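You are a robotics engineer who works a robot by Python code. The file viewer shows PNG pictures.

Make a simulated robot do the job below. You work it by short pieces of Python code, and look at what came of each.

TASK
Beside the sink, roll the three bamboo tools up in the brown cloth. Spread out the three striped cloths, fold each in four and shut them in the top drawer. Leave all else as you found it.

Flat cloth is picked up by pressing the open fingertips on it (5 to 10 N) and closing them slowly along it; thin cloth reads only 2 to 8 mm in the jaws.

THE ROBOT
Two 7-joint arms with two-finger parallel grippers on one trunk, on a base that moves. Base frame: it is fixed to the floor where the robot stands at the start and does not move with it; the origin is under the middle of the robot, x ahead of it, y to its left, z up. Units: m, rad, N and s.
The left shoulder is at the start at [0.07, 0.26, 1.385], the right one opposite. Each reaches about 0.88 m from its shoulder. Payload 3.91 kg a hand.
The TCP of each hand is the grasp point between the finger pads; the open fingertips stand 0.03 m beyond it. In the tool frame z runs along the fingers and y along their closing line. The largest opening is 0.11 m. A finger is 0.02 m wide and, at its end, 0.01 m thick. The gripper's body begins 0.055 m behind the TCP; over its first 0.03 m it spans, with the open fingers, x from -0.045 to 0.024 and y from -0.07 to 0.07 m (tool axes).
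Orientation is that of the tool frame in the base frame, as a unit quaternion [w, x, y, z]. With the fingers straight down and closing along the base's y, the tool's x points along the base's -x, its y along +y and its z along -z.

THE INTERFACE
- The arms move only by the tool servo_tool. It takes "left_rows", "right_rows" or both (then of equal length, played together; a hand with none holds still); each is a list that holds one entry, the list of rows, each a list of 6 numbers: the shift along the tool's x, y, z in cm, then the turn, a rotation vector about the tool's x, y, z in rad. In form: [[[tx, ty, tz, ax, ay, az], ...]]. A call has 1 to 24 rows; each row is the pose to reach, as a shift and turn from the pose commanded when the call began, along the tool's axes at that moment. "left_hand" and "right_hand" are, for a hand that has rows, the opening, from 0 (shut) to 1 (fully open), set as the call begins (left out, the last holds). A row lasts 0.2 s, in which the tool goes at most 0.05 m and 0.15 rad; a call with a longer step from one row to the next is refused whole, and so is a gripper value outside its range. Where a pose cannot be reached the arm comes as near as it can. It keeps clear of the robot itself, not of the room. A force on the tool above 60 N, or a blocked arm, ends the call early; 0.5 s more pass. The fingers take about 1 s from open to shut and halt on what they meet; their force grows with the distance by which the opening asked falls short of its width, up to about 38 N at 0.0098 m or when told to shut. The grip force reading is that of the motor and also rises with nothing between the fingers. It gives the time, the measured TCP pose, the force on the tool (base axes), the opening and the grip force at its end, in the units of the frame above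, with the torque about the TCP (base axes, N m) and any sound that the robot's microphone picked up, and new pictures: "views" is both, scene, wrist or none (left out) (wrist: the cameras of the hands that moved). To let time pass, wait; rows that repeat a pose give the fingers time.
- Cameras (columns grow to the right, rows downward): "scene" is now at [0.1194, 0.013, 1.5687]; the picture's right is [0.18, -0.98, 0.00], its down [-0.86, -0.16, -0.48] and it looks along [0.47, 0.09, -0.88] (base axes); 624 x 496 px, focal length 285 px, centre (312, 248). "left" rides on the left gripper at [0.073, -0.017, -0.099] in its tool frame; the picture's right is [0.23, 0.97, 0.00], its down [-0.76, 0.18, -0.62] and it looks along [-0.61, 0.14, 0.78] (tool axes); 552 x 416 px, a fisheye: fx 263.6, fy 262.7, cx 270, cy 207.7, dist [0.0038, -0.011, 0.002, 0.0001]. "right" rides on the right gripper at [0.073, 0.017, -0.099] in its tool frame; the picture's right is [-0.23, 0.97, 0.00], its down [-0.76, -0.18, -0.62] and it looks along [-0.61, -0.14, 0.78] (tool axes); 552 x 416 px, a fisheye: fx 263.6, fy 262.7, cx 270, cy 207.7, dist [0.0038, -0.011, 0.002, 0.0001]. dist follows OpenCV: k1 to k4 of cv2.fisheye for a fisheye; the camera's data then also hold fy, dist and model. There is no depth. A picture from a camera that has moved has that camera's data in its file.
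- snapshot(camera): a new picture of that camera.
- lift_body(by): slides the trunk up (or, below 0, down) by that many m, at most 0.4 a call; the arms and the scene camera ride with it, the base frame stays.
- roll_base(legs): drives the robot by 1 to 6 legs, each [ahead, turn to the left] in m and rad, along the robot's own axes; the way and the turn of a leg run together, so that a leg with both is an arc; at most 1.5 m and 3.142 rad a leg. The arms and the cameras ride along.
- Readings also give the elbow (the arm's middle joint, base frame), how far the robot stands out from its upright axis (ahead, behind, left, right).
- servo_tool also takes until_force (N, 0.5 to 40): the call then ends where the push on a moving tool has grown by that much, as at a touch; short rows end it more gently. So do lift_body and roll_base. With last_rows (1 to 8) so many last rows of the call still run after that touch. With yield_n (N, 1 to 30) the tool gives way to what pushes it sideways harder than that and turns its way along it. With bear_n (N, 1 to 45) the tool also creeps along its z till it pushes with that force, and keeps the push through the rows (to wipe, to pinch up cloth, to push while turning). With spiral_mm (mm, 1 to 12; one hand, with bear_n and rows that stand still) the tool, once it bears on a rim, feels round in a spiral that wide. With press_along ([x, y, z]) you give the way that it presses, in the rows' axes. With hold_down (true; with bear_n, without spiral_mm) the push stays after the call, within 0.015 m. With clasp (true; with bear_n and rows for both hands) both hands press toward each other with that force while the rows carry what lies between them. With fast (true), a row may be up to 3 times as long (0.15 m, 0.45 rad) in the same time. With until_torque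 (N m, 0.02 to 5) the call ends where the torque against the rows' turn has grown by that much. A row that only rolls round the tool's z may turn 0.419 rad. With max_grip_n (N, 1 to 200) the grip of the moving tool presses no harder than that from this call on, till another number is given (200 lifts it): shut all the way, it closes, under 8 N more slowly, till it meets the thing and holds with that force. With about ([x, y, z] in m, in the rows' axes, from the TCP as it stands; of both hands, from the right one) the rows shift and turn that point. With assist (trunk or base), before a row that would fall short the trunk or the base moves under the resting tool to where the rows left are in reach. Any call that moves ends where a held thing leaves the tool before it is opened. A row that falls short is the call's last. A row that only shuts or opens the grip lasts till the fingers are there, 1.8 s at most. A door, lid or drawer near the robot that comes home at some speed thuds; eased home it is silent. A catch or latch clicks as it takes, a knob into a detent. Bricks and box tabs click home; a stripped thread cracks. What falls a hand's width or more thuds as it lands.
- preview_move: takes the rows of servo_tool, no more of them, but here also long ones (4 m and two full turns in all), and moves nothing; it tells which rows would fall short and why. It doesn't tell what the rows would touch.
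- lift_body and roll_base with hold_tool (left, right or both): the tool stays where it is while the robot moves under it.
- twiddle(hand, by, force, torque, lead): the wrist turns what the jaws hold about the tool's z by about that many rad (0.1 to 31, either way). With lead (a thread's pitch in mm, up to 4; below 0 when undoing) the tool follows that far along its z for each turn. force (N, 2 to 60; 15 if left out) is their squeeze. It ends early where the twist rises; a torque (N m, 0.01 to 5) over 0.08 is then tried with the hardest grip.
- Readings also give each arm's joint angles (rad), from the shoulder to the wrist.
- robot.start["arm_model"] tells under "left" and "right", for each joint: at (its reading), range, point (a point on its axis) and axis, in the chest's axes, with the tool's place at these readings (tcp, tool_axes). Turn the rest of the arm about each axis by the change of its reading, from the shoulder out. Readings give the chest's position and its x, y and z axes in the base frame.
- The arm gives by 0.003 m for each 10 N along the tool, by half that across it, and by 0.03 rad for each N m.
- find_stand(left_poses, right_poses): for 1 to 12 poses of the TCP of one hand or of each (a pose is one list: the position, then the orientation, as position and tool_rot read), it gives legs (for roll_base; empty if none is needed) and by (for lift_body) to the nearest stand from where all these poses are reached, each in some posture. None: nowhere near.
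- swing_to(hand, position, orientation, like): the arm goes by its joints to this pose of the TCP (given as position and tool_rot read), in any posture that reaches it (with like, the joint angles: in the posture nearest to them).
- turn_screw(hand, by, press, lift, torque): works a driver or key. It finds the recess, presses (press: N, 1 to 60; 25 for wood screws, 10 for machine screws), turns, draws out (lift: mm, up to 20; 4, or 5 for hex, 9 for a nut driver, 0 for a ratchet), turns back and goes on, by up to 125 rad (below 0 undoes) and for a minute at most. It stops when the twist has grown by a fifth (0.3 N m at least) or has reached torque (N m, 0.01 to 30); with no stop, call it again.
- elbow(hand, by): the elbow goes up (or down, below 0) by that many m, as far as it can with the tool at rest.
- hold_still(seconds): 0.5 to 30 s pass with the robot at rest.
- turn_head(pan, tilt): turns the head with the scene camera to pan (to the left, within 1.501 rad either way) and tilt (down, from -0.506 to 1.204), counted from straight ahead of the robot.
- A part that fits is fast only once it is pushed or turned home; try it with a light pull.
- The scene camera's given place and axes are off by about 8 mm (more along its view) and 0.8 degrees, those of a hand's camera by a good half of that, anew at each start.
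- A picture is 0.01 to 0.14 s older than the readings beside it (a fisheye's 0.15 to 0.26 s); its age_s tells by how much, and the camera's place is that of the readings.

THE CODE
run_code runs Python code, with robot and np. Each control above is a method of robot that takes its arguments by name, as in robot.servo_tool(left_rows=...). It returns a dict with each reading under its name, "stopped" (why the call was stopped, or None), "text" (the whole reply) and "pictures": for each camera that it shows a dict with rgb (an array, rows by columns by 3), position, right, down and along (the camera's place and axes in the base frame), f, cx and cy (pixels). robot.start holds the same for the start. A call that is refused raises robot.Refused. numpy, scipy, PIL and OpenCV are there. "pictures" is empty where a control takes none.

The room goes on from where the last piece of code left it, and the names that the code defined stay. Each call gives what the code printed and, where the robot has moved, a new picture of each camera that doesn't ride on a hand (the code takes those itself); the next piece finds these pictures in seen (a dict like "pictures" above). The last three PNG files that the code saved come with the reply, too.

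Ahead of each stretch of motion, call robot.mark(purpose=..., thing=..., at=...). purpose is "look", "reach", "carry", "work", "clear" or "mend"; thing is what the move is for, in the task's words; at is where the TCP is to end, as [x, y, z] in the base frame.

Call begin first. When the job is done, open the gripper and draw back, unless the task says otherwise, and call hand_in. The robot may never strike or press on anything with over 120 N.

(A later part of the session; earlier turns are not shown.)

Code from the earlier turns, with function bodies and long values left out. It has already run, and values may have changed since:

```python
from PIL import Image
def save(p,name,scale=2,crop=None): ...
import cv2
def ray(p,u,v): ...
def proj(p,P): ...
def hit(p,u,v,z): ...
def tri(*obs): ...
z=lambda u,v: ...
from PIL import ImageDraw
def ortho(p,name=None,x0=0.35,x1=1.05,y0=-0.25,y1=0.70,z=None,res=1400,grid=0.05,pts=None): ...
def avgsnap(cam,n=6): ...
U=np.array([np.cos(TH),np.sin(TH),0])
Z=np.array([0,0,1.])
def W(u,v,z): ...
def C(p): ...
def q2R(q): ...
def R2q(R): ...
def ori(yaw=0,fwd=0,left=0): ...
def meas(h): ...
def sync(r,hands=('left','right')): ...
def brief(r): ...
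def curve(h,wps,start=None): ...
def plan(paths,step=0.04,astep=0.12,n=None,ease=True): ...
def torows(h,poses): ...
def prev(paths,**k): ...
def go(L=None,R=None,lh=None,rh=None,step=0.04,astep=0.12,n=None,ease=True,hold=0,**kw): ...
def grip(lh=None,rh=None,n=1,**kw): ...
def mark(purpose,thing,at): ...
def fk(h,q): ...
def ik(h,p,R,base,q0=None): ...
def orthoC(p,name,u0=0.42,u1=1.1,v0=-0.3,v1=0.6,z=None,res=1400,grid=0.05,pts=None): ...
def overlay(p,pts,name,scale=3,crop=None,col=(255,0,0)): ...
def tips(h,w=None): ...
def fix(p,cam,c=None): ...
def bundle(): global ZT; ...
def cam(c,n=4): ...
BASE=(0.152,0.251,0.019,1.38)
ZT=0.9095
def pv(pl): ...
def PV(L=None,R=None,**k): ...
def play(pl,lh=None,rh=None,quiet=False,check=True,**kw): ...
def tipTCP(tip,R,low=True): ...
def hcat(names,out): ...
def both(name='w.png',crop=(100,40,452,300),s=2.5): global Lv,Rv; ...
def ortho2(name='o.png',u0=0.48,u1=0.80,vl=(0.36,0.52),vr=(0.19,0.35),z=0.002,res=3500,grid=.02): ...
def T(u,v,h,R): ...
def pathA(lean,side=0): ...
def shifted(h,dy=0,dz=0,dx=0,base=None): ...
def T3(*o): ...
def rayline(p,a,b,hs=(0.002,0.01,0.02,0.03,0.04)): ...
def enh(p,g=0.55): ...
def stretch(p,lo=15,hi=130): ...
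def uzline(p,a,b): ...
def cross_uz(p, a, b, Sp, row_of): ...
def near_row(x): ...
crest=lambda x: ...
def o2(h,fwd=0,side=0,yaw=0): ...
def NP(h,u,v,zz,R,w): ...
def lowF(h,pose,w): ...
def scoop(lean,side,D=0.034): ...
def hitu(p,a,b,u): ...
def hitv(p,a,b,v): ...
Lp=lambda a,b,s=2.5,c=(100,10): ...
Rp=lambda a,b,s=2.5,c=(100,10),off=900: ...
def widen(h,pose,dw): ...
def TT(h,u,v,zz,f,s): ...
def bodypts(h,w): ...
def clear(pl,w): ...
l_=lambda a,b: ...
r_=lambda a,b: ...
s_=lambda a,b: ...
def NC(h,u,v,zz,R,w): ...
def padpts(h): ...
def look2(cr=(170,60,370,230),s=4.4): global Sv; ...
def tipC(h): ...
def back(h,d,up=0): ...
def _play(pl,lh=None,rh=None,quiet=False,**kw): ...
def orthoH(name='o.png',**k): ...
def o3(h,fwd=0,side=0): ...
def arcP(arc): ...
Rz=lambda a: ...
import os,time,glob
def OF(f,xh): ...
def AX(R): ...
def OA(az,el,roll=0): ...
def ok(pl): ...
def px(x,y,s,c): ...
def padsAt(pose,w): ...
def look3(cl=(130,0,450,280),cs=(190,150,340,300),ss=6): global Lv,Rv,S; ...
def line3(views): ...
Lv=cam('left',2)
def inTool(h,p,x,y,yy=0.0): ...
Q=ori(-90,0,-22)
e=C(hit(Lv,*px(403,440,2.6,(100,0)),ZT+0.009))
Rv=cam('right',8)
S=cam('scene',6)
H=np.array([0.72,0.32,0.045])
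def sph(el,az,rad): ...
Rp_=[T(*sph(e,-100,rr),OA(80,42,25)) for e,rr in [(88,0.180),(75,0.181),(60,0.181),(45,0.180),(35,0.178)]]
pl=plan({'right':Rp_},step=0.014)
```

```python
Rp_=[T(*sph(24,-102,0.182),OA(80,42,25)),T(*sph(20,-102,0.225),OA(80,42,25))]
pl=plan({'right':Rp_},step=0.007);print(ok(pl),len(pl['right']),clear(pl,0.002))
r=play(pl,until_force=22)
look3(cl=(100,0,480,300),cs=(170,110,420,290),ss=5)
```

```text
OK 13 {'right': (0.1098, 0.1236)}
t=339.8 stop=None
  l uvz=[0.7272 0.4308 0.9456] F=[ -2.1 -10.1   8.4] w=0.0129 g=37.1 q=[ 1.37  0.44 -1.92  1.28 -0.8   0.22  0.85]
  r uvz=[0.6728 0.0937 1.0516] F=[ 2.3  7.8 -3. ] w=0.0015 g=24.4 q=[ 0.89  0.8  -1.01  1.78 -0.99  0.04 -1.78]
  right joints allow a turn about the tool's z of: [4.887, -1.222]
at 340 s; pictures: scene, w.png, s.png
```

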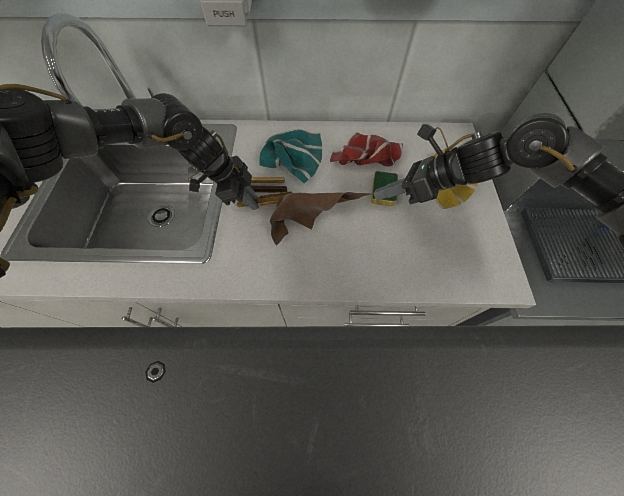

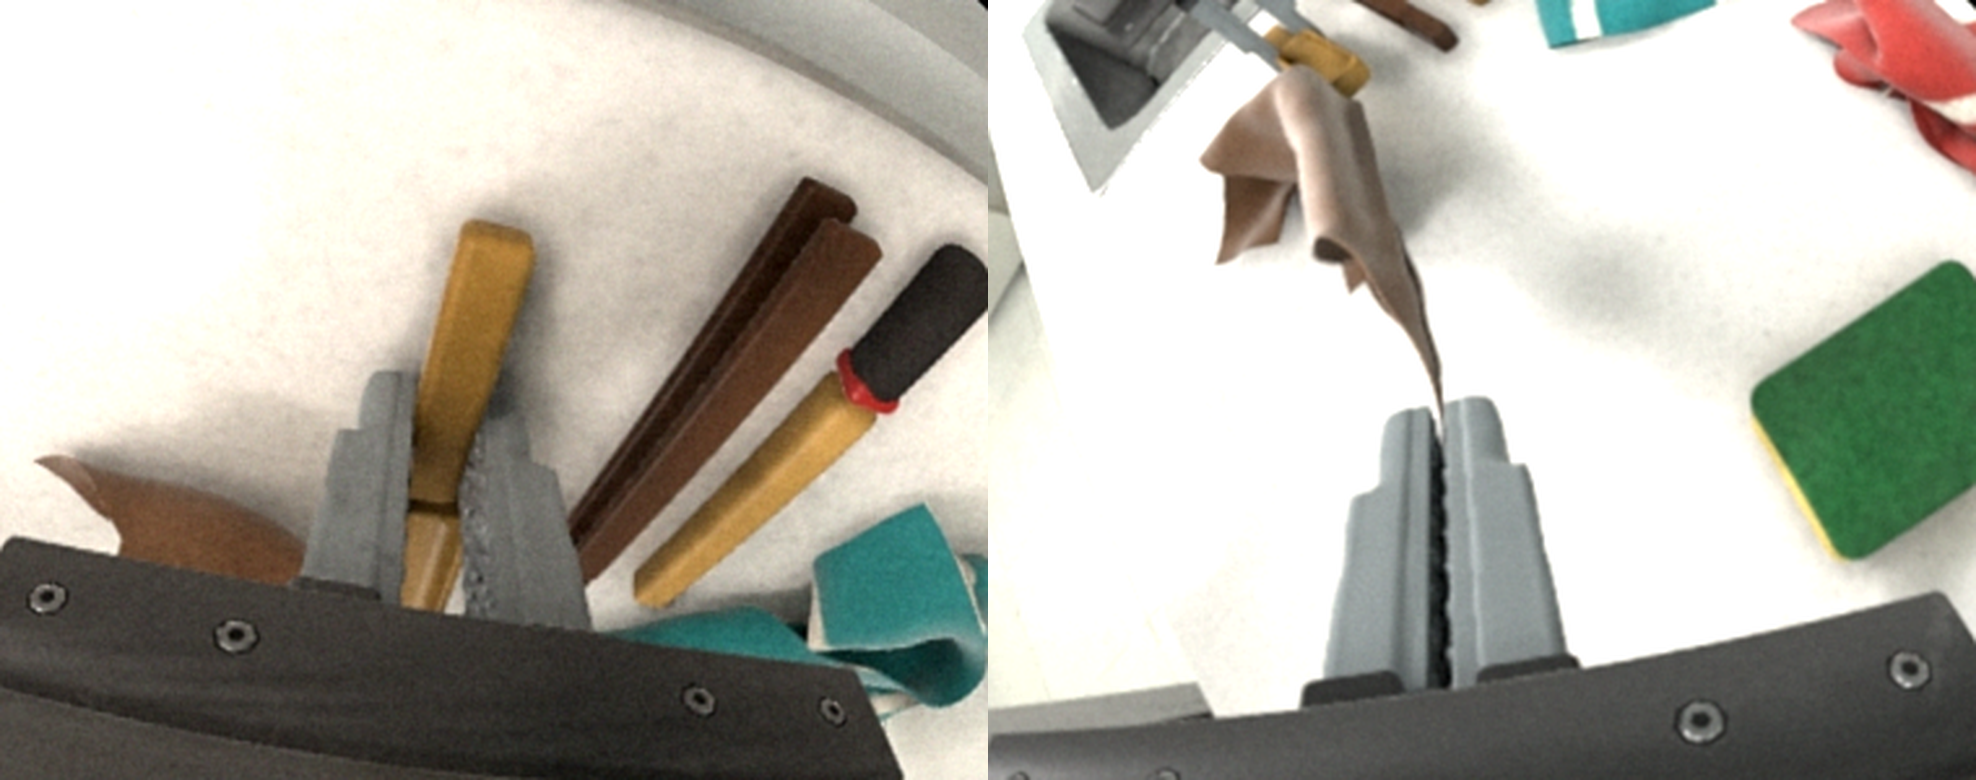

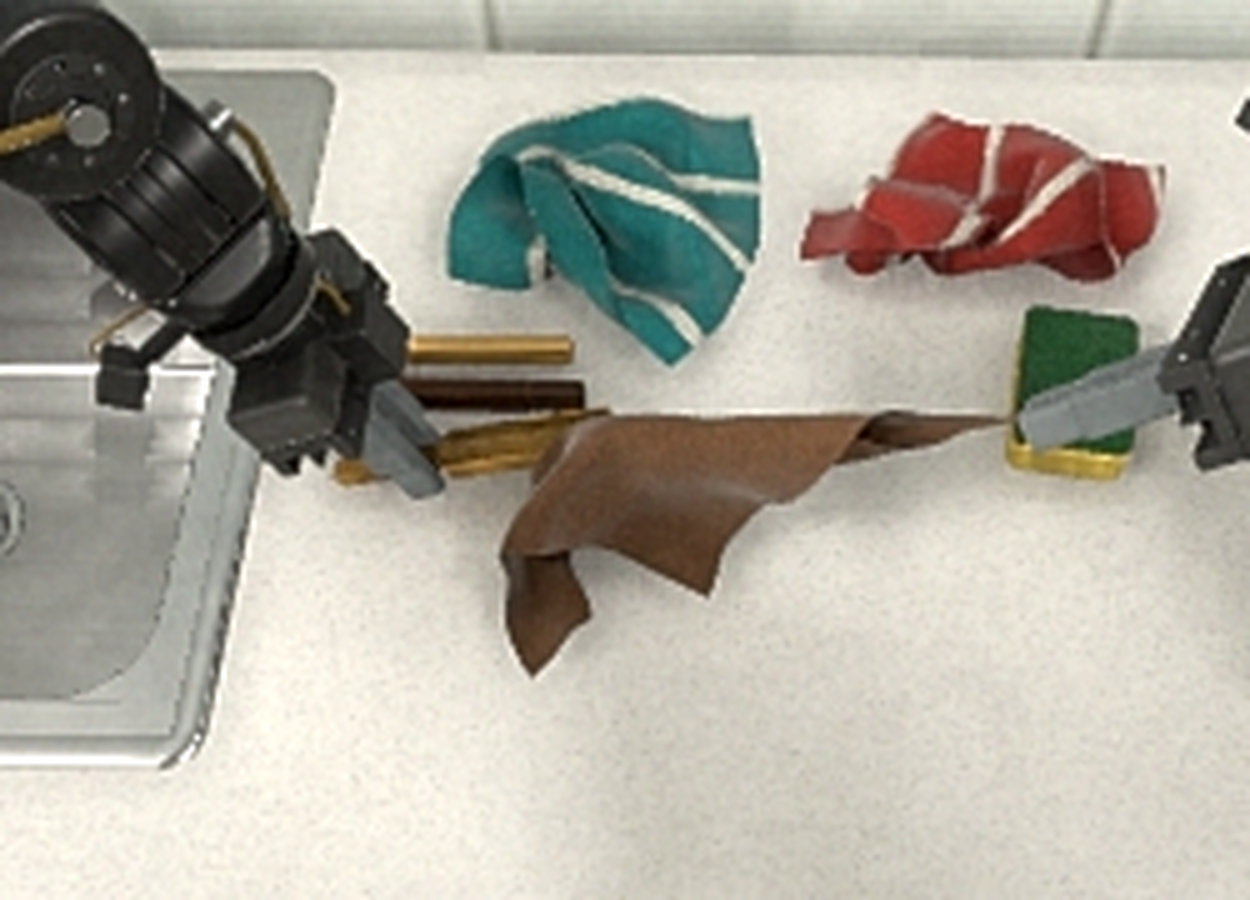

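```python
Rp_=[T(*sph(e,-100,rr),OA(80,42,25)) for e,rr in [(40,0.208),(60,0.208),(80,0.212),(100,0.218)]]
pl=plan({'right':Rp_},step=0.025);print(ok(pl),len(pl['right']))
r=play(pl)
look3(cl=(100,0,480,300),cs=(170,90,380,290),ss=5)
```

```text
OK 13
t=343.2 stop=None
  l uvz=[0.7278 0.4348 0.9451] F=[-0.5 -2.   7.3] w=0.0129 g=38.2 q=[ 1.37  0.45 -1.92  1.28 -0.81  0.21  0.85]
  r uvz=[0.7227 0.336  1.1882] F=[ 0.7 -0.1 -1.1] w=0.0015 g=23.9 q=[ 1.28  0.22 -1.09  1.52 -1.14 -0.14 -1.41]
  right joints allow a turn about the tool's z of: [4.538, -2.269]
at 344 s; pictures: scene, w.png, s.png
```

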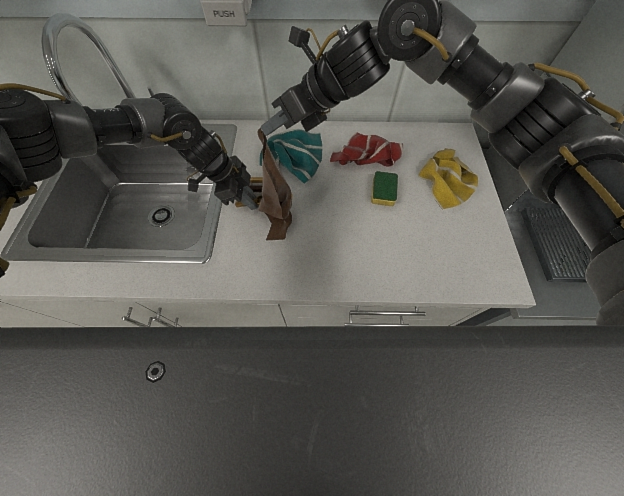

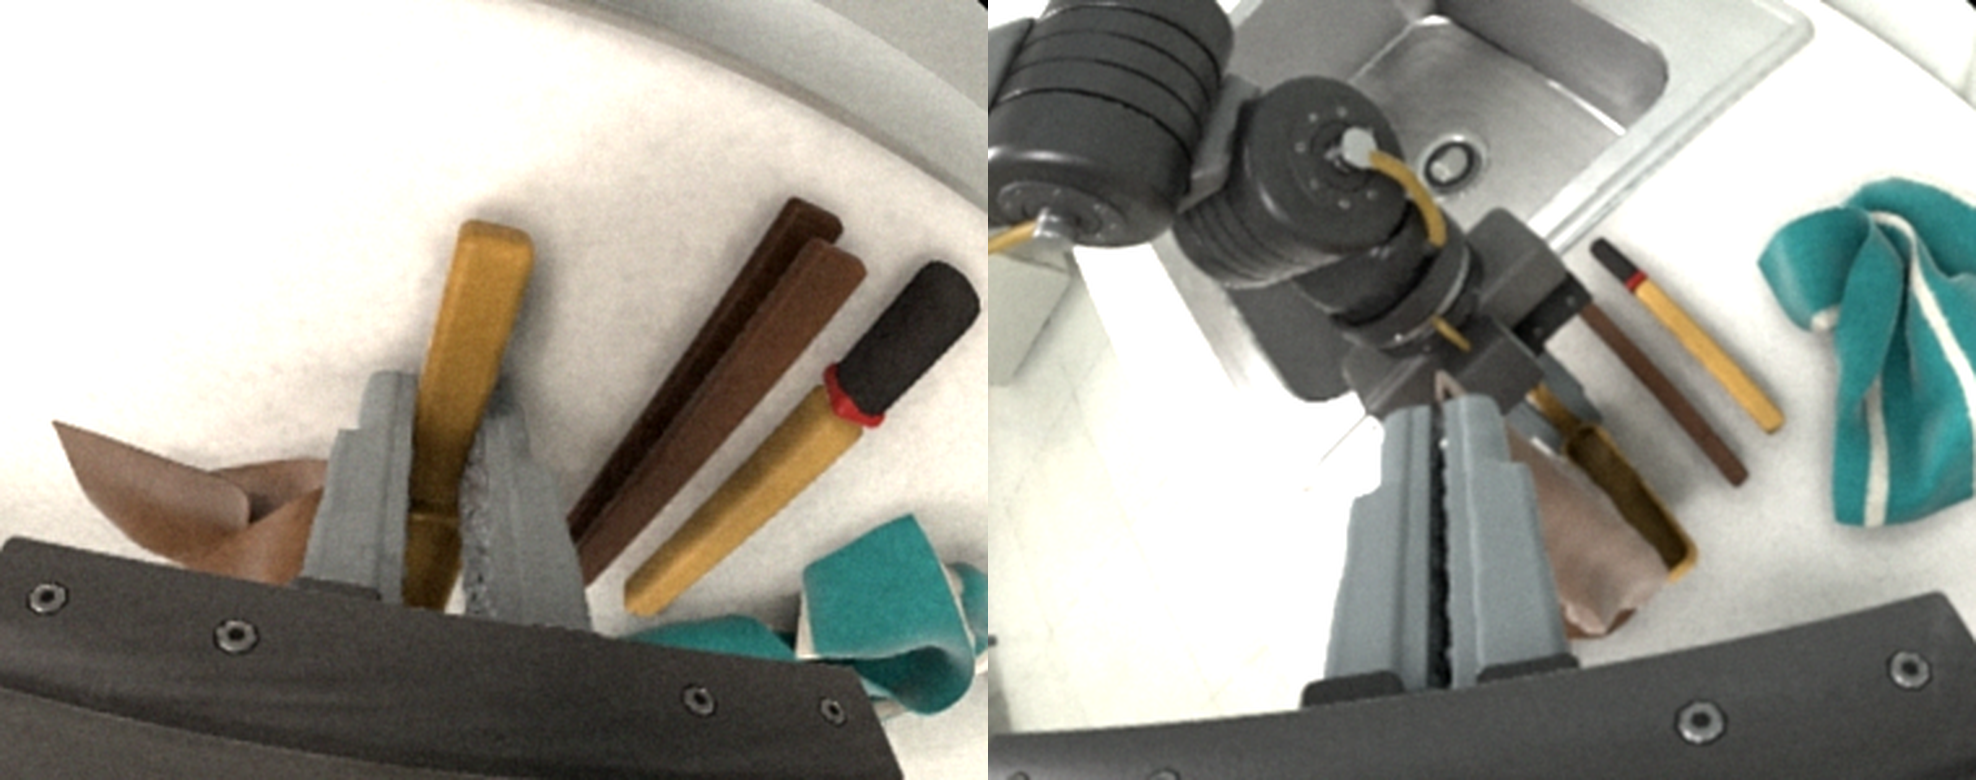

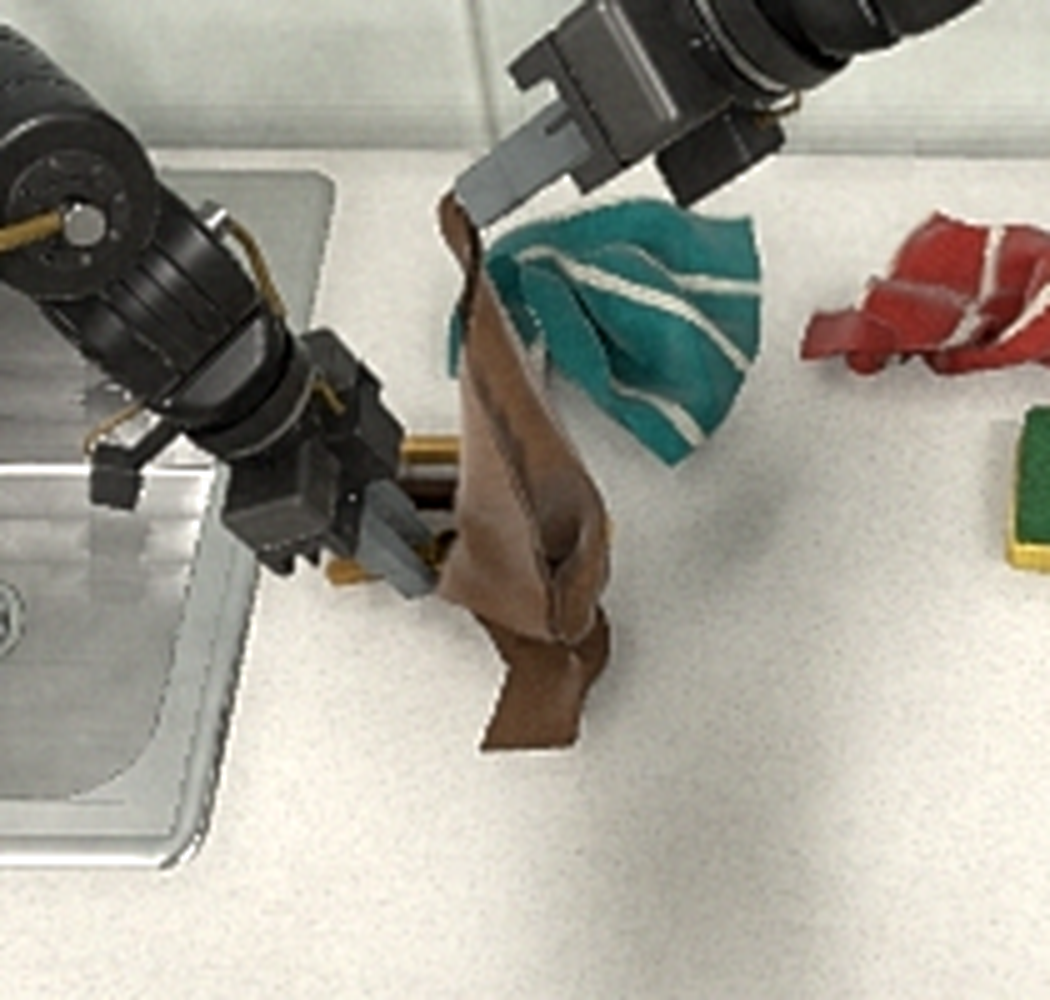

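```python
r=go(R=[T(0.722,0.355,0.31,OA(80,40,25))],step=0.008,until_force=9)
look3(cl=(100,0,480,300),cs=(170,70,380,290),ss=4.5)
```

```text
t=348.8 stop=None
  l uvz=[0.7277 0.4359 0.9446] F=[-0.3 -1.4  7.3] w=0.0129 g=38.1 q=[ 1.38  0.45 -1.93  1.28 -0.81  0.21  0.85]
  r uvz=[0.7189 0.3328 1.2381] F=[ 0.7  0.  -0.5] w=0.0015 g=24.1 q=[ 1.34  0.24 -1.04  1.57 -1.18 -0.11 -1.32]
  right joints allow a turn about the tool's z of: [4.363, -2.269]
at 349 s; pictures: scene, w.png, s.png
```

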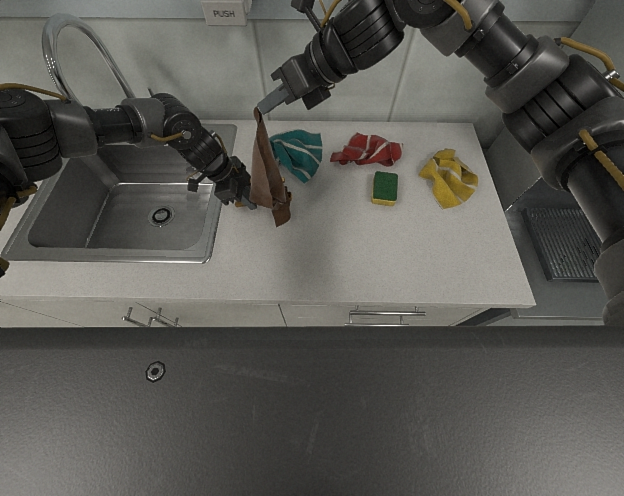

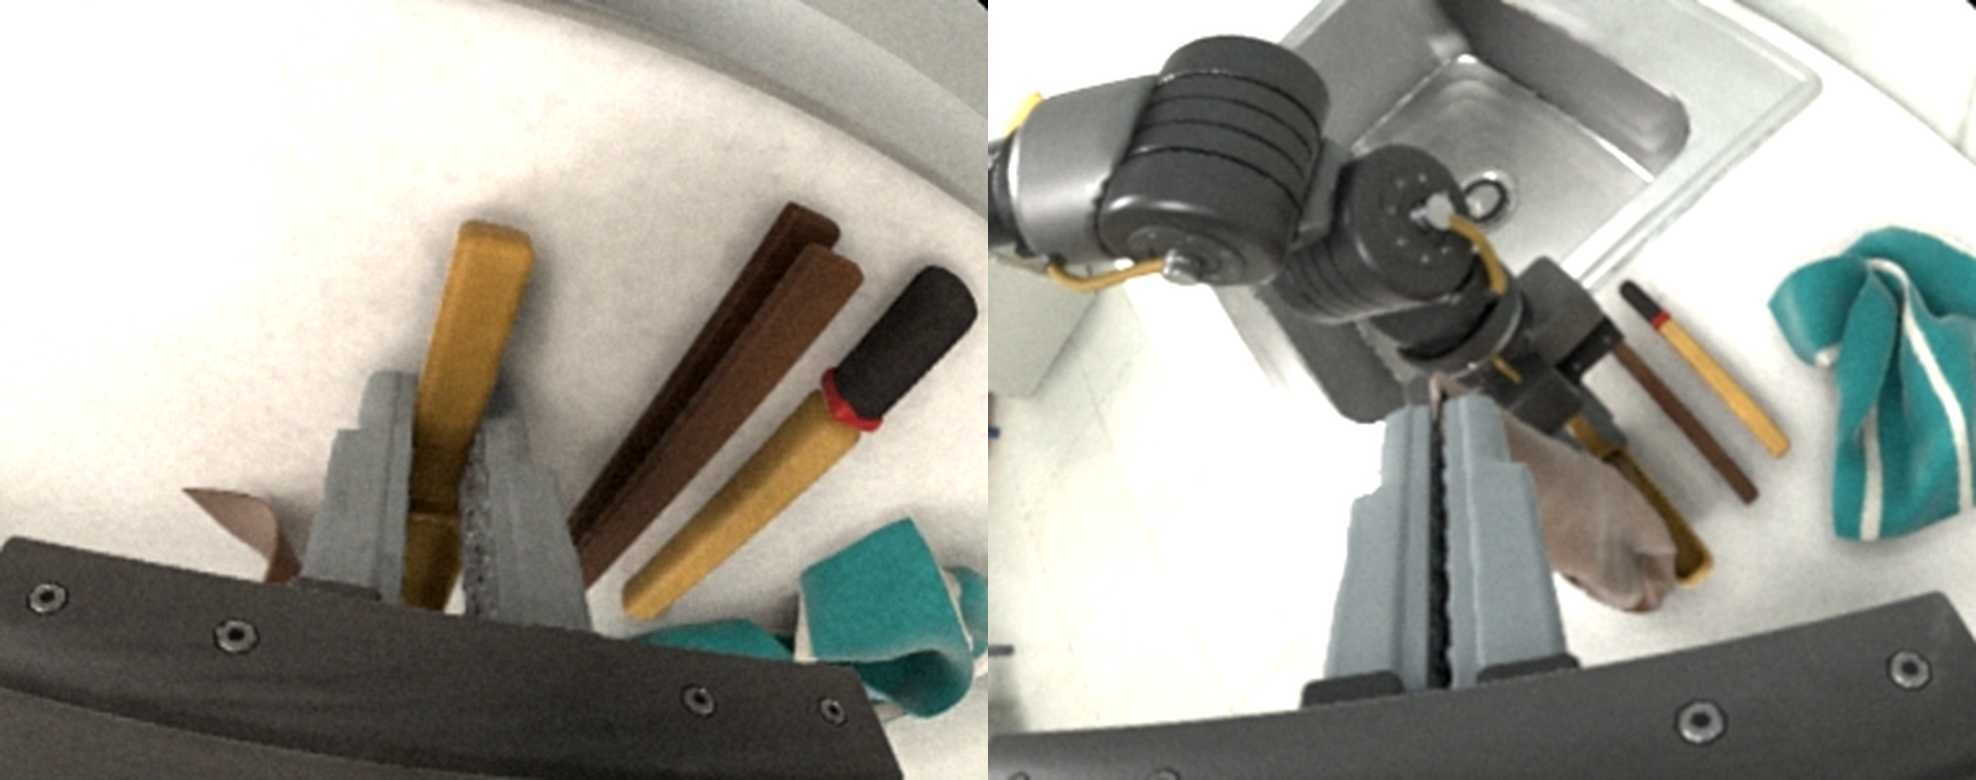

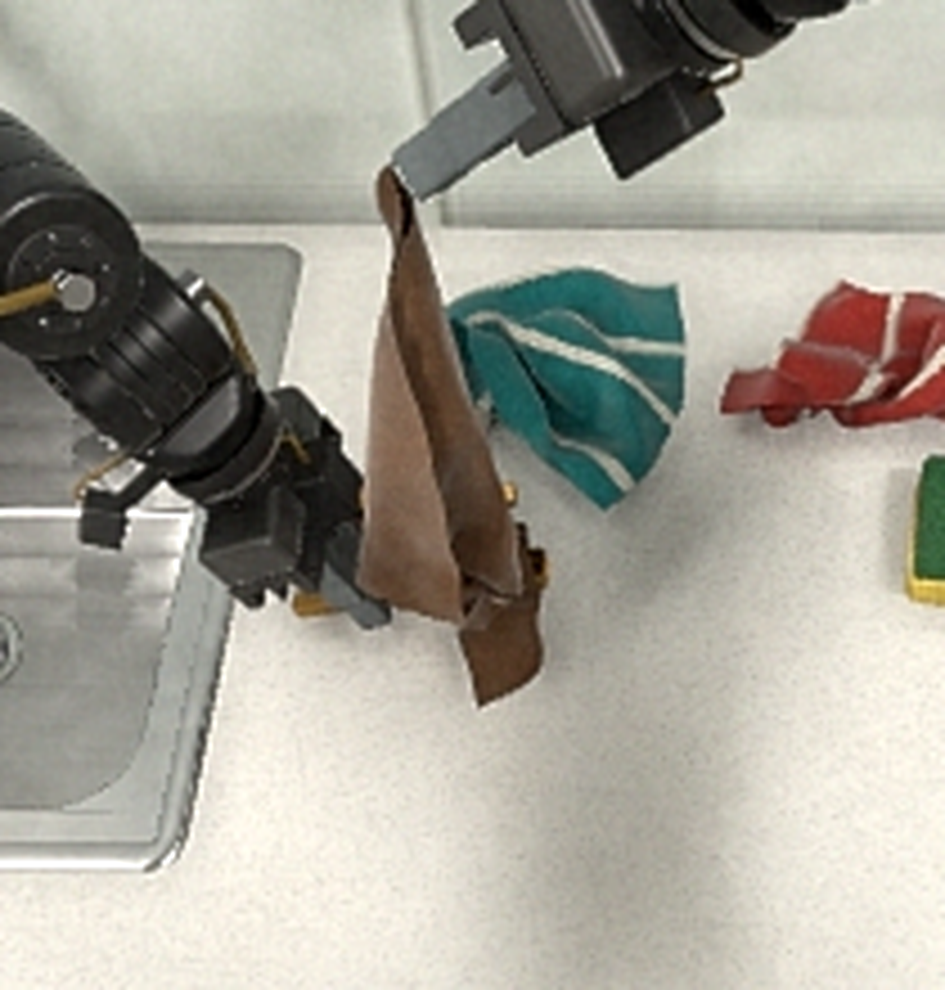

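```python
Lp_=[T(0.732,0.432,0.006,ori(-90,0,-15)),T(0.740,0.440,0.0042,ori(-90,0,-8))]
Rp_=[T(0.69,0.31,0.37,OA(80,40,25)),T(0.63,0.21,0.395,OA(75,40,25))]
pl=plan({'left':Lp_,'right':Rp_},step=0.025);print(ok(pl),len(pl['right']))
mark('mend','brown cloth',Rp_[-1][0])
r=play(pl)
r=grip(lh=0.03,n=1,check=False,max_grip_n=25)
Lp_=[T(0.735,0.445,0.06,ori(-90,0,-12)),T(0.68,0.44,0.13,OA(-90,50,180)),T(0.62,0.40,0.15,OA(-85,25,180))]
for ro in (180,-150,0,30,-30,90,-90):
    Q=OA(-85,25,ro); print(ro,AX(Q)[0],ik('left',T(0.62,0.33,0.15,Q)[0],Q,BASE))
look3(cl=(100,0,480,300),cs=(230,40,440,290),ss=4)
```

```text
OK 10
t=352.4 stop=None
  l uvz=[0.7403 0.445  0.944 ] F=[-0.4 -0.1  0. ] w=0.0129 g=37.7 q=[ 1.43  0.31 -2.01  1.19 -0.96  0.14  0.91]
  r uvz=[0.6257 0.1885 1.3241] F=[ 0.6  0.3 -0.4] w=0.0015 g=23.6 q=[ 1.52  0.67 -1.    2.18 -1.19  0.06 -0.83]
  left joints allow a turn about the tool's z of: [4.189, -2.443]
  right joints allow a turn about the tool's z of: [3.84, -2.094]
t=353.1 stop=None
  l uvz=[0.7406 0.445  0.9437] F=[-0.4 -0.2  0.1] w=0.0296 g=0.2 q=[ 1.43  0.31 -2.01  1.19 -0.96  0.14  0.9 ]
  r uvz=[0.6257 0.1883 1.3243] F=[ 0.7  0.2 -0.4] w=0.0015 g=23.9 q=[ 1.52  0.67 -1.    2.19 -1.19  0.06 -0.83]
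  left joints allow a turn about the tool's z of: [4.189, -2.443]
180 [-0.04  0.42 -0.91] (array([ 1.17,  0.84, -1.68,  1.92, -0.29,  0.22,  1.01]), 0.0, 0.0)
-150 [ 0.47  0.41 -0.78] (array([ 1.21,  0.84, -1.75,  1.92, -0.24,  0.22,  0.5 ]), 0.0, 0.0)
0 [ 0.04 -0.42  0.91] (array([ 1.4 ,  0.79, -2.07,  1.92, -0.  ,  0.23, -2.05]), 0.0, 0.0)
30 [-0.47 -0.41  0.78] (array([ 0.42,  0.38, -0.21,  1.66, -1.45,  0.05,  2.98]), 0.024, 0.183)
-30 [ 0.53 -0.32  0.78] (array([ 1.37,  0.8 , -2.01,  1.92, -0.06,  0.23, -1.54]), 0.0, 0.0)
90 [-1.   -0.09  0.  ] (array([ 1.05,  0.84, -1.49,  1.92, -0.42,  0.21,  2.54]), 0.0, 0.0)
-90 [1.   0.09 0.  ] (array([ 1.29,  0.82, -1.88,  1.92, -0.15,  0.23, -0.52]), 0.0, 0.0)
at 355 s; pictures: scene, w.png, s.png
```

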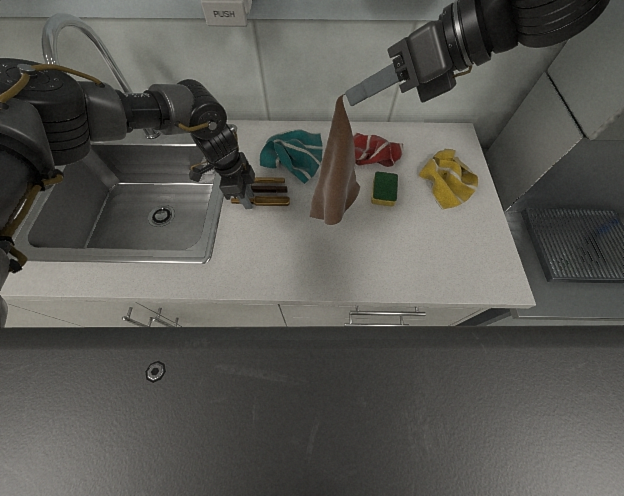

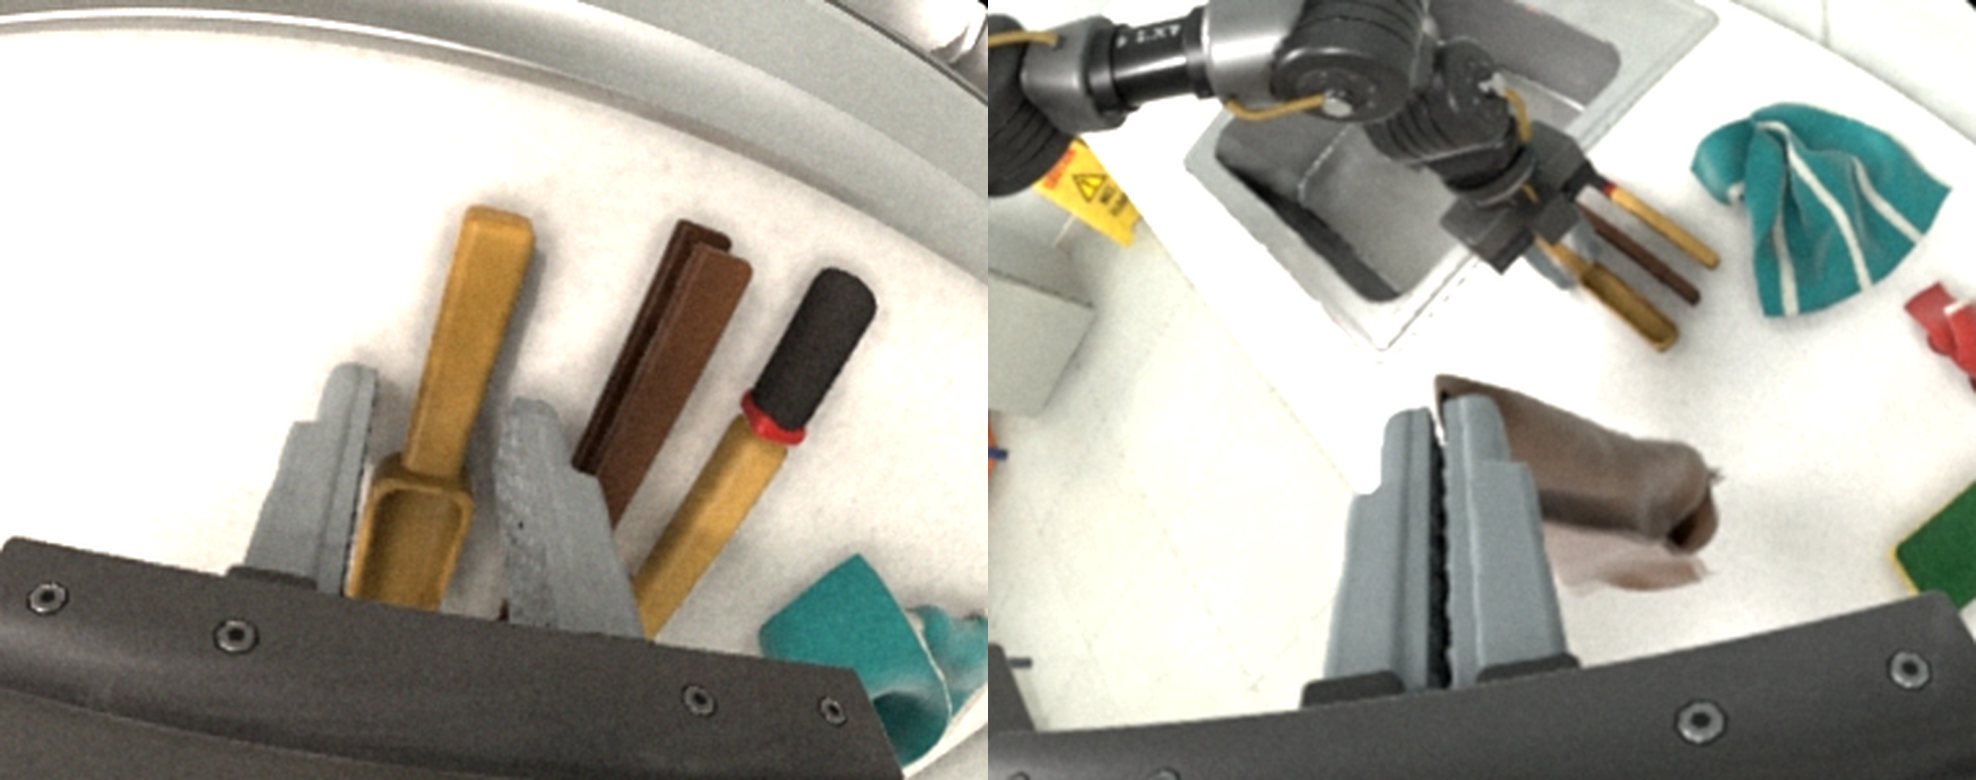

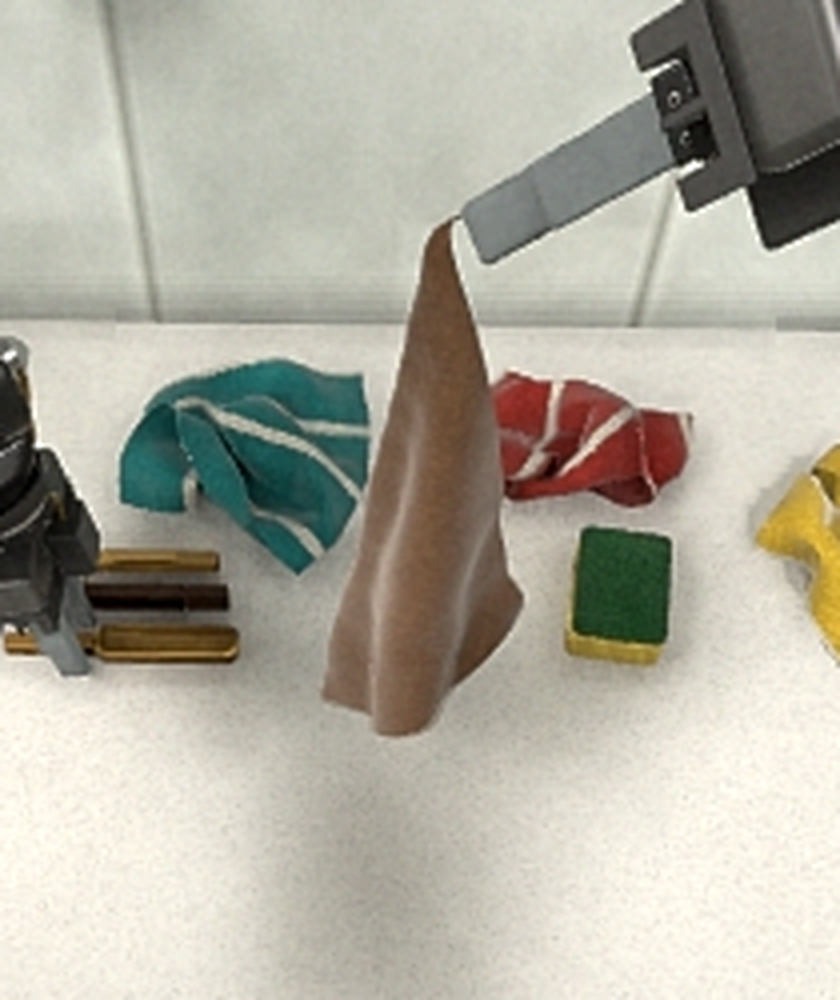

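```python
import linecache
out=[]
for i in range(10,84):
    ls=linecache.getlines('code%d'%i)
    ls=[l.strip() for l in ls if any(k in l for k in ('go(','play(','grip(','mark('))]
    if ls: out.append('#%d '%i+' | '.join(l[:170] for l in ls))
s='\n'.join(out);print(len(s));print(s[:15000])
```

```text
6064
#11 mark('reach','bamboo tongs',W(0.56,-0.05,1.04))
#14 mark('reach','bamboo tongs',g) | r=go(R=[(g+Z*0.012,ori(80))],rh=0.04)
#15 r=go(R=[(g,ori(80))],step=0.003,ease=False,until_force=2.5)
#16 r=grip(rh=0,max_grip_n=10) | mark('carry','bamboo tongs',d) | r=go(R=[(W(0.548,0.0,0.985),ori(81)),(W(0.61,0.30,0.99),ori(89)),(d,ori(90))])
#17 r=go(R=[(W(0.616,0.341,ZG+0.003),ori(90))],quiet=True) | mark('clear','bamboo tongs',W(0.616,0.341,0.97)) | r=grip(rh=0.034) | mark('reach','bamboo brush',g) | r=go(R=[(W(0.615,0.335,0.975),ori(88)),(W(0.57,0.18,0.985),ori(8)),(g+Z*0.008,ori(2))])
#19 def play(pl,lh=None,rh=None,quiet=False,check=True,**kw): | return _play(pl,lh,rh,quiet,**kw) | mark('reach','bamboo brush',g) | r=go(R=[(g+Z*.018,Rg),(g,Rg)],step=0.02)
#21 r=grip(rh=0,max_grip_n=10,check=False) | mark('carry','bamboo brush',d) | r=go(R=[(g+Z*.03+V*.01,ori(12,-12)),(d+Z*.018-V*.03,ori(86,0,-8)),(d,Rp)])
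#22 r=go(R=[(d+U*0.0015-Z*0.008,Rp)],step=0.004,ease=False) | mark('clear','bamboo brush',d+Z*.03) | r=grip(rh=0.04,check=False,quiet=True) | mark('reach','bamboo scoop',g) | r=go(R=[(d+Z*.025-V*.02,ori(90,0,-4)),(g+Z*.045+V*.04,Rg),(g+Z*.012,Rg)],rh=0.048)
#23 r=go(R=[(g,Rg)],step=0.02,quiet=True) | r=grip(rh=0,max_grip_n=10,check=False) | mark('carry','bamboo scoop',d) | r=go(R=[(g+Z*.04+V*.03,ori(104)),(d+Z*.04-V*.02,ori(90)),(d+Z*0.018,ori(90))])
#24 r=go(R=[(d+Z*.012,ori(90)),(d,ori(90))],step=0.012,ease=False) | mark('clear','bamboo scoop',d+Z*.03) | r=go(R=[(d+U*0.0015,ori(90))],rh=0.0315,hold=2,quiet=True) | mark('reach','near edge of the brown cloth',gr) | r=go(L=[(W(0.64,0.62,0.99),ori(-12)),(gl+Z*.035+U*.02+V*.02,ori(-80)),(gl,ori(-90))],
#25 r=go(L=[(gl+Z*.006,ori(-90)),(gl,ori(-90))],R=[(gr+Z*.006,ori(90)),(gr,ori(90))],rh=0.028,step=0.005,ease=False,hold=1)
#26 mark('work','near edge of the brown cloth',gr) | r=grip(lh=0,rh=0,n=2,bear_n=7,max_grip_n=7.5,check=False)
#27 r=go(L=[(gl+Z*.014,ori(-90))],R=[(gr+Z*.014,ori(90))],step=0.01,ease=False)
#29 mark('mend','near edge of the brown cloth',gr) | r=go(L=[(gl+Z*.012,ori(-90))],R=[(gr+Z*.012,ori(90))],lh=0.056,rh=0.056,n=3,ease=False,quiet=True) | r=go(L=[(gl,ori(-90))],R=[(gr,ori(90))],step=0.005,ease=False,hold=1) | mark('work','near edge of the brown cloth',gr) | r=grip(lh=0,rh=0,n=2,bear_n=7,max_grip_n=7.5,check=False)
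#32 mark('work','roll the brown cloth over the bamboo tools',R[-1][0]) | r=go(L,R,step=.014,astep=.08,max_grip_n=25)
#34 mark('clear','brown cloth',CMD['right'][0]) | r=go([shifted('left',dy=-0.02)],[shifted('right',dy=0.02)],lh=0.05,rh=0.05,n=2,ease=False,hold=1)
#37 mark('mend','hem of the brown cloth',pr_[0]) | r=go([T(0.613,0.441,0.034,Ql),pl_],[T(0.605,0.261,0.040,Qr),pr_],lh=0.024,rh=0.024,step=0.012,ease=False)
#38 r=go([T(0.603,0.441,0.023,Ql),pl_],[T(0.598,0.261,0.031,Qr),pr_],step=0.008,ease=False,quiet=True) | r=grip(lh=0,rh=0,max_grip_n=25,check=False)
#39 mark('mend','hem of the brown cloth',R[-1][0]) | r=go(L,R,step=.018,astep=.1)
#41 mark('mend','hem of the brown cloth',R[-1][0]) | r=go(L,R,step=.014,astep=.09)
#42 mark('mend','hem of the brown cloth',R[-1][0]) | r=play(pl,lh=0.03,rh=0.03)
#45 mark('mend','hem of the brown cloth',R[-1][0]) | r=play(pl,lh=0.03,rh=0.03)
#47 mark('reach','hem of the brown cloth',R[-1][0]) | r=go(L,R,lh=w,rh=w,step=.02,astep=.09,quiet=True) | r=go(L,R,step=.003,ease=False,hold=1)
#49 mark('work','hem of the brown cloth',b[0]+U*.038) | r=play(pl,lh=w2,rh=w2)
#51 mark('reach','hem of the brown cloth',R[-1][0]) | r=play(pl)
#55 mark('mend','hem of the brown cloth',NP('left',.448,vl,.012,QL,w2)[0]) | r=go(L=[NP('left',.456,vl,.010,QL,w2),NP('left',.444,vl,.010,QL,w2)],step=.008,ease=False)
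#56 mark('reach','hem of the brown cloth',TT('right',.45,.25,0,f,s)[0]) | r=play(pl,quiet=True) | r=play(pl,lh=0.045,rh=0.045)
#59 mark('reach','hem of the brown cloth',R[-1][0]) | r=play(pl,lh=wq,rh=wq)
#61 mark('mend','hem of the brown cloth',Rr[-1][0]) | r=play(pl,lh=0,max_grip_n=25)
#62 r=play({'right':Rr})
#63 mark('work','hem of the brown cloth',a1) | r=play({'right':[(a0+(a1-a0)*k,QR) for k in(.3,.7,1,1,1)]},rh=0,max_grip_n=25)
#65 mark('work','roll the brown cloth over the bamboo tools',P['right'][-1][0]) | r=play(pl)
#66 mark('clear','brown cloth',back('right',.03,.01)[0]) | r=play(pl,lh=0.022,rh=0.022,quiet=True)
#67 mark('work','roll of brown cloth',g[0]) | r=go(L=[T(.63,.49,.07,Rot.from_rotvec(Z*np.radians(-25))*o2('left',-15,25)),T(.67,.51,.06,ori(-160)),T(.68,.51,.05,ori(-175))],R=[T(.585,.285,.065,o2('right',-12,20)),T(. | r=go(R=[g],step=.006,ease=False)
#68 def _play(pl,lh=None,rh=None,quiet=False,**kw): | r=play({'right':rows},rh=0,max_grip_n=7.5)
#70 mark('clear','roll of brown cloth',T(.5455,.335,.045,Q)[0]) | r=play({'right':[T(.5455,.335,.005,Q),T(.5455,.335,.012,Q),T(.546,.335,.03,Q),T(.548,.333,.048,Q)]},rh=0.056,max_grip_n=200,quiet=True) | mark('reach','far edge of the brown cloth',gr[0]) | r=go(L=[T(.68,.51,.05,ori(-177)),T(.676,.45,.035,QL),gl],R=[T(.62,.27,.055,ori(140)),T(.664,.25,.035,QR),gr],rh=0.046,step=.03,astep=.13)
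#71 r=go([T(.680,.437,.006,QL),T(.680,.437,-.0008,QL)],[T(.672,.249,.006,QR),T(.672,.249,-.0005,QR)],step=.006,ease=False,hold=1) | mark('work','far edge of the brown cloth',b[0]+V*.018) | r=play({'left':[(a[0]-V*s_,QL) for s_ in ss],'right':[(b[0]+V*s_,QR) for s_ in ss]},lh=0,rh=0,max_grip_n=7.5)
#73 mark('mend','far edge of the brown cloth',T(.681,.433,0,Qi)[0]) | r=play({'left':rows},lh=0.056,max_grip_n=200)
#74 r=play(pl,lh=0,max_grip_n=7.5)
#75 mark('work','roll the brown cloth round the bamboo tools',P['right'][-1][0]) | r=play(plan(P,.018,.1),max_grip_n=25)
#77 mark('work','roll the brown cloth round the bamboo tools',P['right'][-1][0]) | r=play(plan(P,.018,.1),max_grip_n=25)
#79 mark('work','hem of the brown cloth',P['right'][-1][0]) | r=play(pl)
#81 r=play(pl,quiet=True) | mark('clear','roll of brown cloth',T(.43,vr-.02,.03,QR)[0]) | r=play(pl,lh=0.025,rh=0.025)
#82 mark('reach','roll of brown cloth',g[0]) | r=play(pl,lh=0.08)
#83 mark('reach','roll of brown cloth',g[0]) | r=play(pl,lh=0.08)
at 355 s; pictures: none, as the robot has not moved
```

```python
QL=OA(-90,25,180)
mark('reach','corner of the brown cloth',W(0.62,0.27,ZT+0.15))
Lp_=[T(0.738,0.442,0.05,ori(-90,0,-14)),T(0.69,0.41,0.12,OA(-90,52,180)),T(0.635,0.345,0.15,QL)]
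pl=plan({'left':Lp_},step=0.04);print(ok(pl),len(pl['left']),clear(pl,0.03))
r=play(pl,lh=0.04)
time.sleep(1.5)
Lv=cam('left',2);S=cam('scene',2)
save(stretch(Lv,5,160),'a.png',2.5,(80,0,480,330));save(stretch(S,5,160),'s.png',6,(280,80,400,250))
```

```text
OK 10 {'left': (0.0238, 0.1048)}
t=357.3 stop=None
  l uvz=[0.6349 0.3738 1.0733] F=[-1.  -0.1 -0.1] w=0.0399 g=0.0 q=[ 1.15  0.82 -1.6   1.79 -0.42  0.39  0.93]
  r uvz=[0.6256 0.1883 1.3243] F=[ 0.6  0.2 -0.5] w=0.0015 g=23.9 q=[ 1.52  0.67 -1.    2.19 -1.19  0.06 -0.83]
  left joints allow a turn about the tool's z of: [4.189, -2.094]
at 358 s; pictures: scene, a.png, s.png
```

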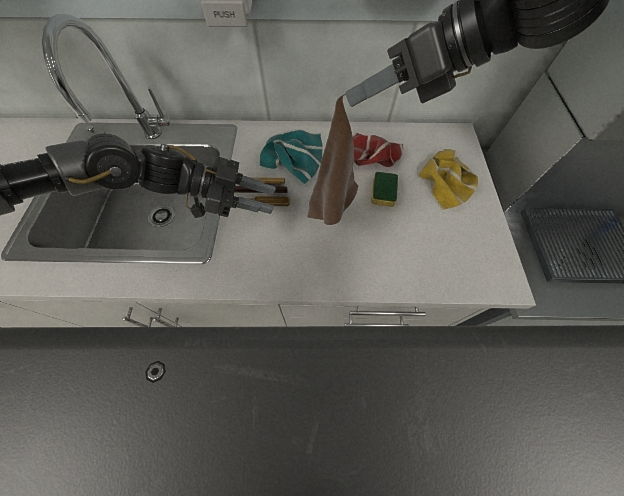

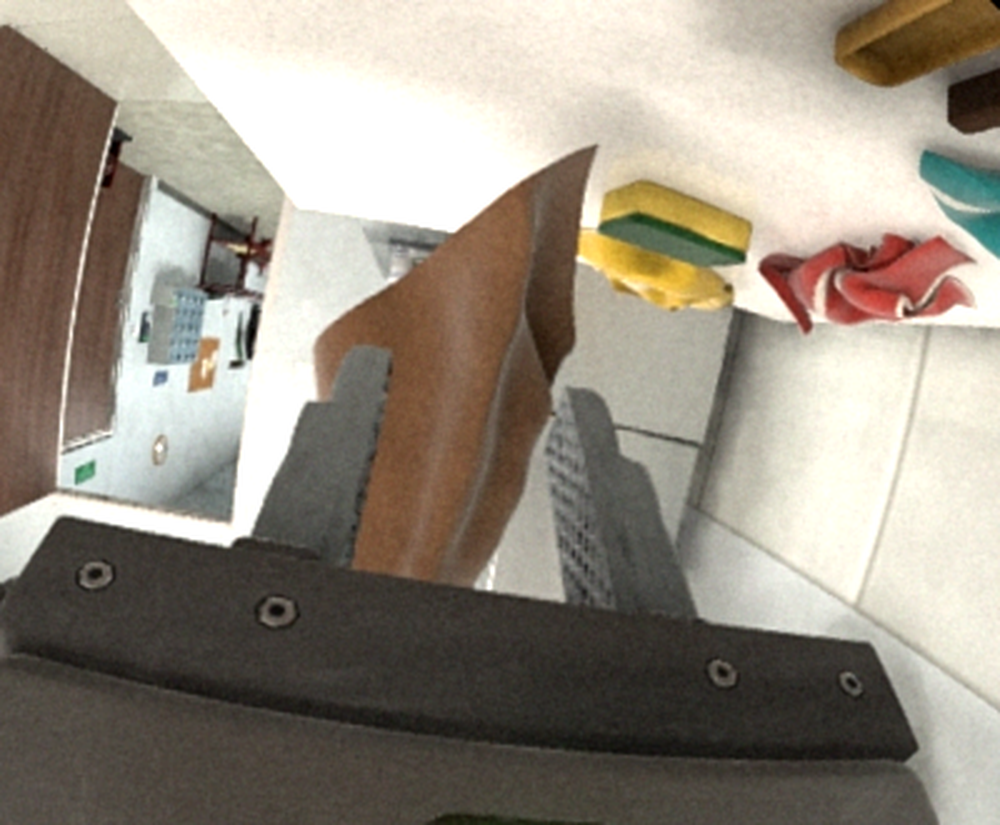

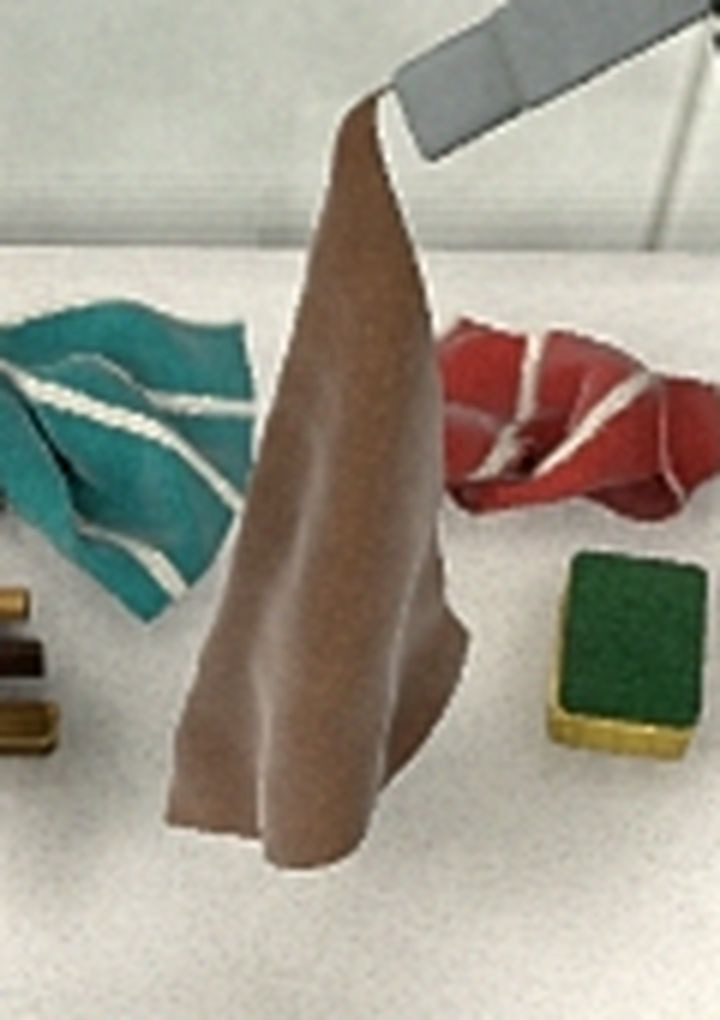

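```python
def rect(p,tgt,span=0.3,n=800,name=None,lo=0,hi=150,up=None,pts=None):
    """upright pinhole view of picture p, centred on uvh point tgt, span m wide there"""
    o=np.array(p['position']);X=W(tgt[0],tgt[1],ZT+tgt[2]);a=X-o;dist=np.linalg.norm(a);a/=dist
    upv=Z if up is None else up
    if up is None and abs(a[2])>0.93: upv=U
    rt=np.cross(a,upv);rt/=np.linalg.norm(rt);dn=np.cross(a,rt)
    f=n*dist/span
    xs,ys=np.meshgrid(np.arange(n)+.5-n/2,np.arange(n)+.5-n/2)
    P=o+(xs[...,None]*rt+ys[...,None]*dn)/f*dist+a*dist
    uv=proj(p,P)
    im=cv2.remap(np.ascontiguousarray(stretch(p,lo,hi)['rgb']),(uv[...,0]-.5).astype('f4'),(uv[...,1]-.5).astype('f4'),cv2.INTER_CUBIC)
    q=dict(rgb=im,position=o,right=rt,down=dn,along=a,f=f,cx=n/2,cy=n/2)
    if name:
        I=Image.fromarray(im);d=ImageDraw.Draw(I)
        for x in (pts or []):
            c=proj(q,np.array(x));d.ellipse([c[0]-3,c[1]-3,c[0]+3,c[1]+3],outline=(255,0,255),width=2)
        I.save(name)
    return q
def views(tgt,span=0.3,cams=('scene','left'),n=800,k=3,name='w.png',pts=None,hi=150):
    global VW
    VW={}
    for c in cams: VW[c]=rect(cam(c,k),tgt,span,n,'v_%s.png'%c,pts=pts,hi=hi)
    hcat(['v_%s.png'%c for c in cams],name);VW['n']=n;VW['cams']=cams
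def TV(*xy):
    """triangulate pixel pairs given in the joined picture"""
    n=VW['n'];return T3(*[(VW[VW['cams'][int(x//n)]],x%n,y) for x,y in xy])
views((0.63,0.22,0.16),0.32,('scene','left','right'),n=660)
```

```text
at 358 s; pictures: w.png
```

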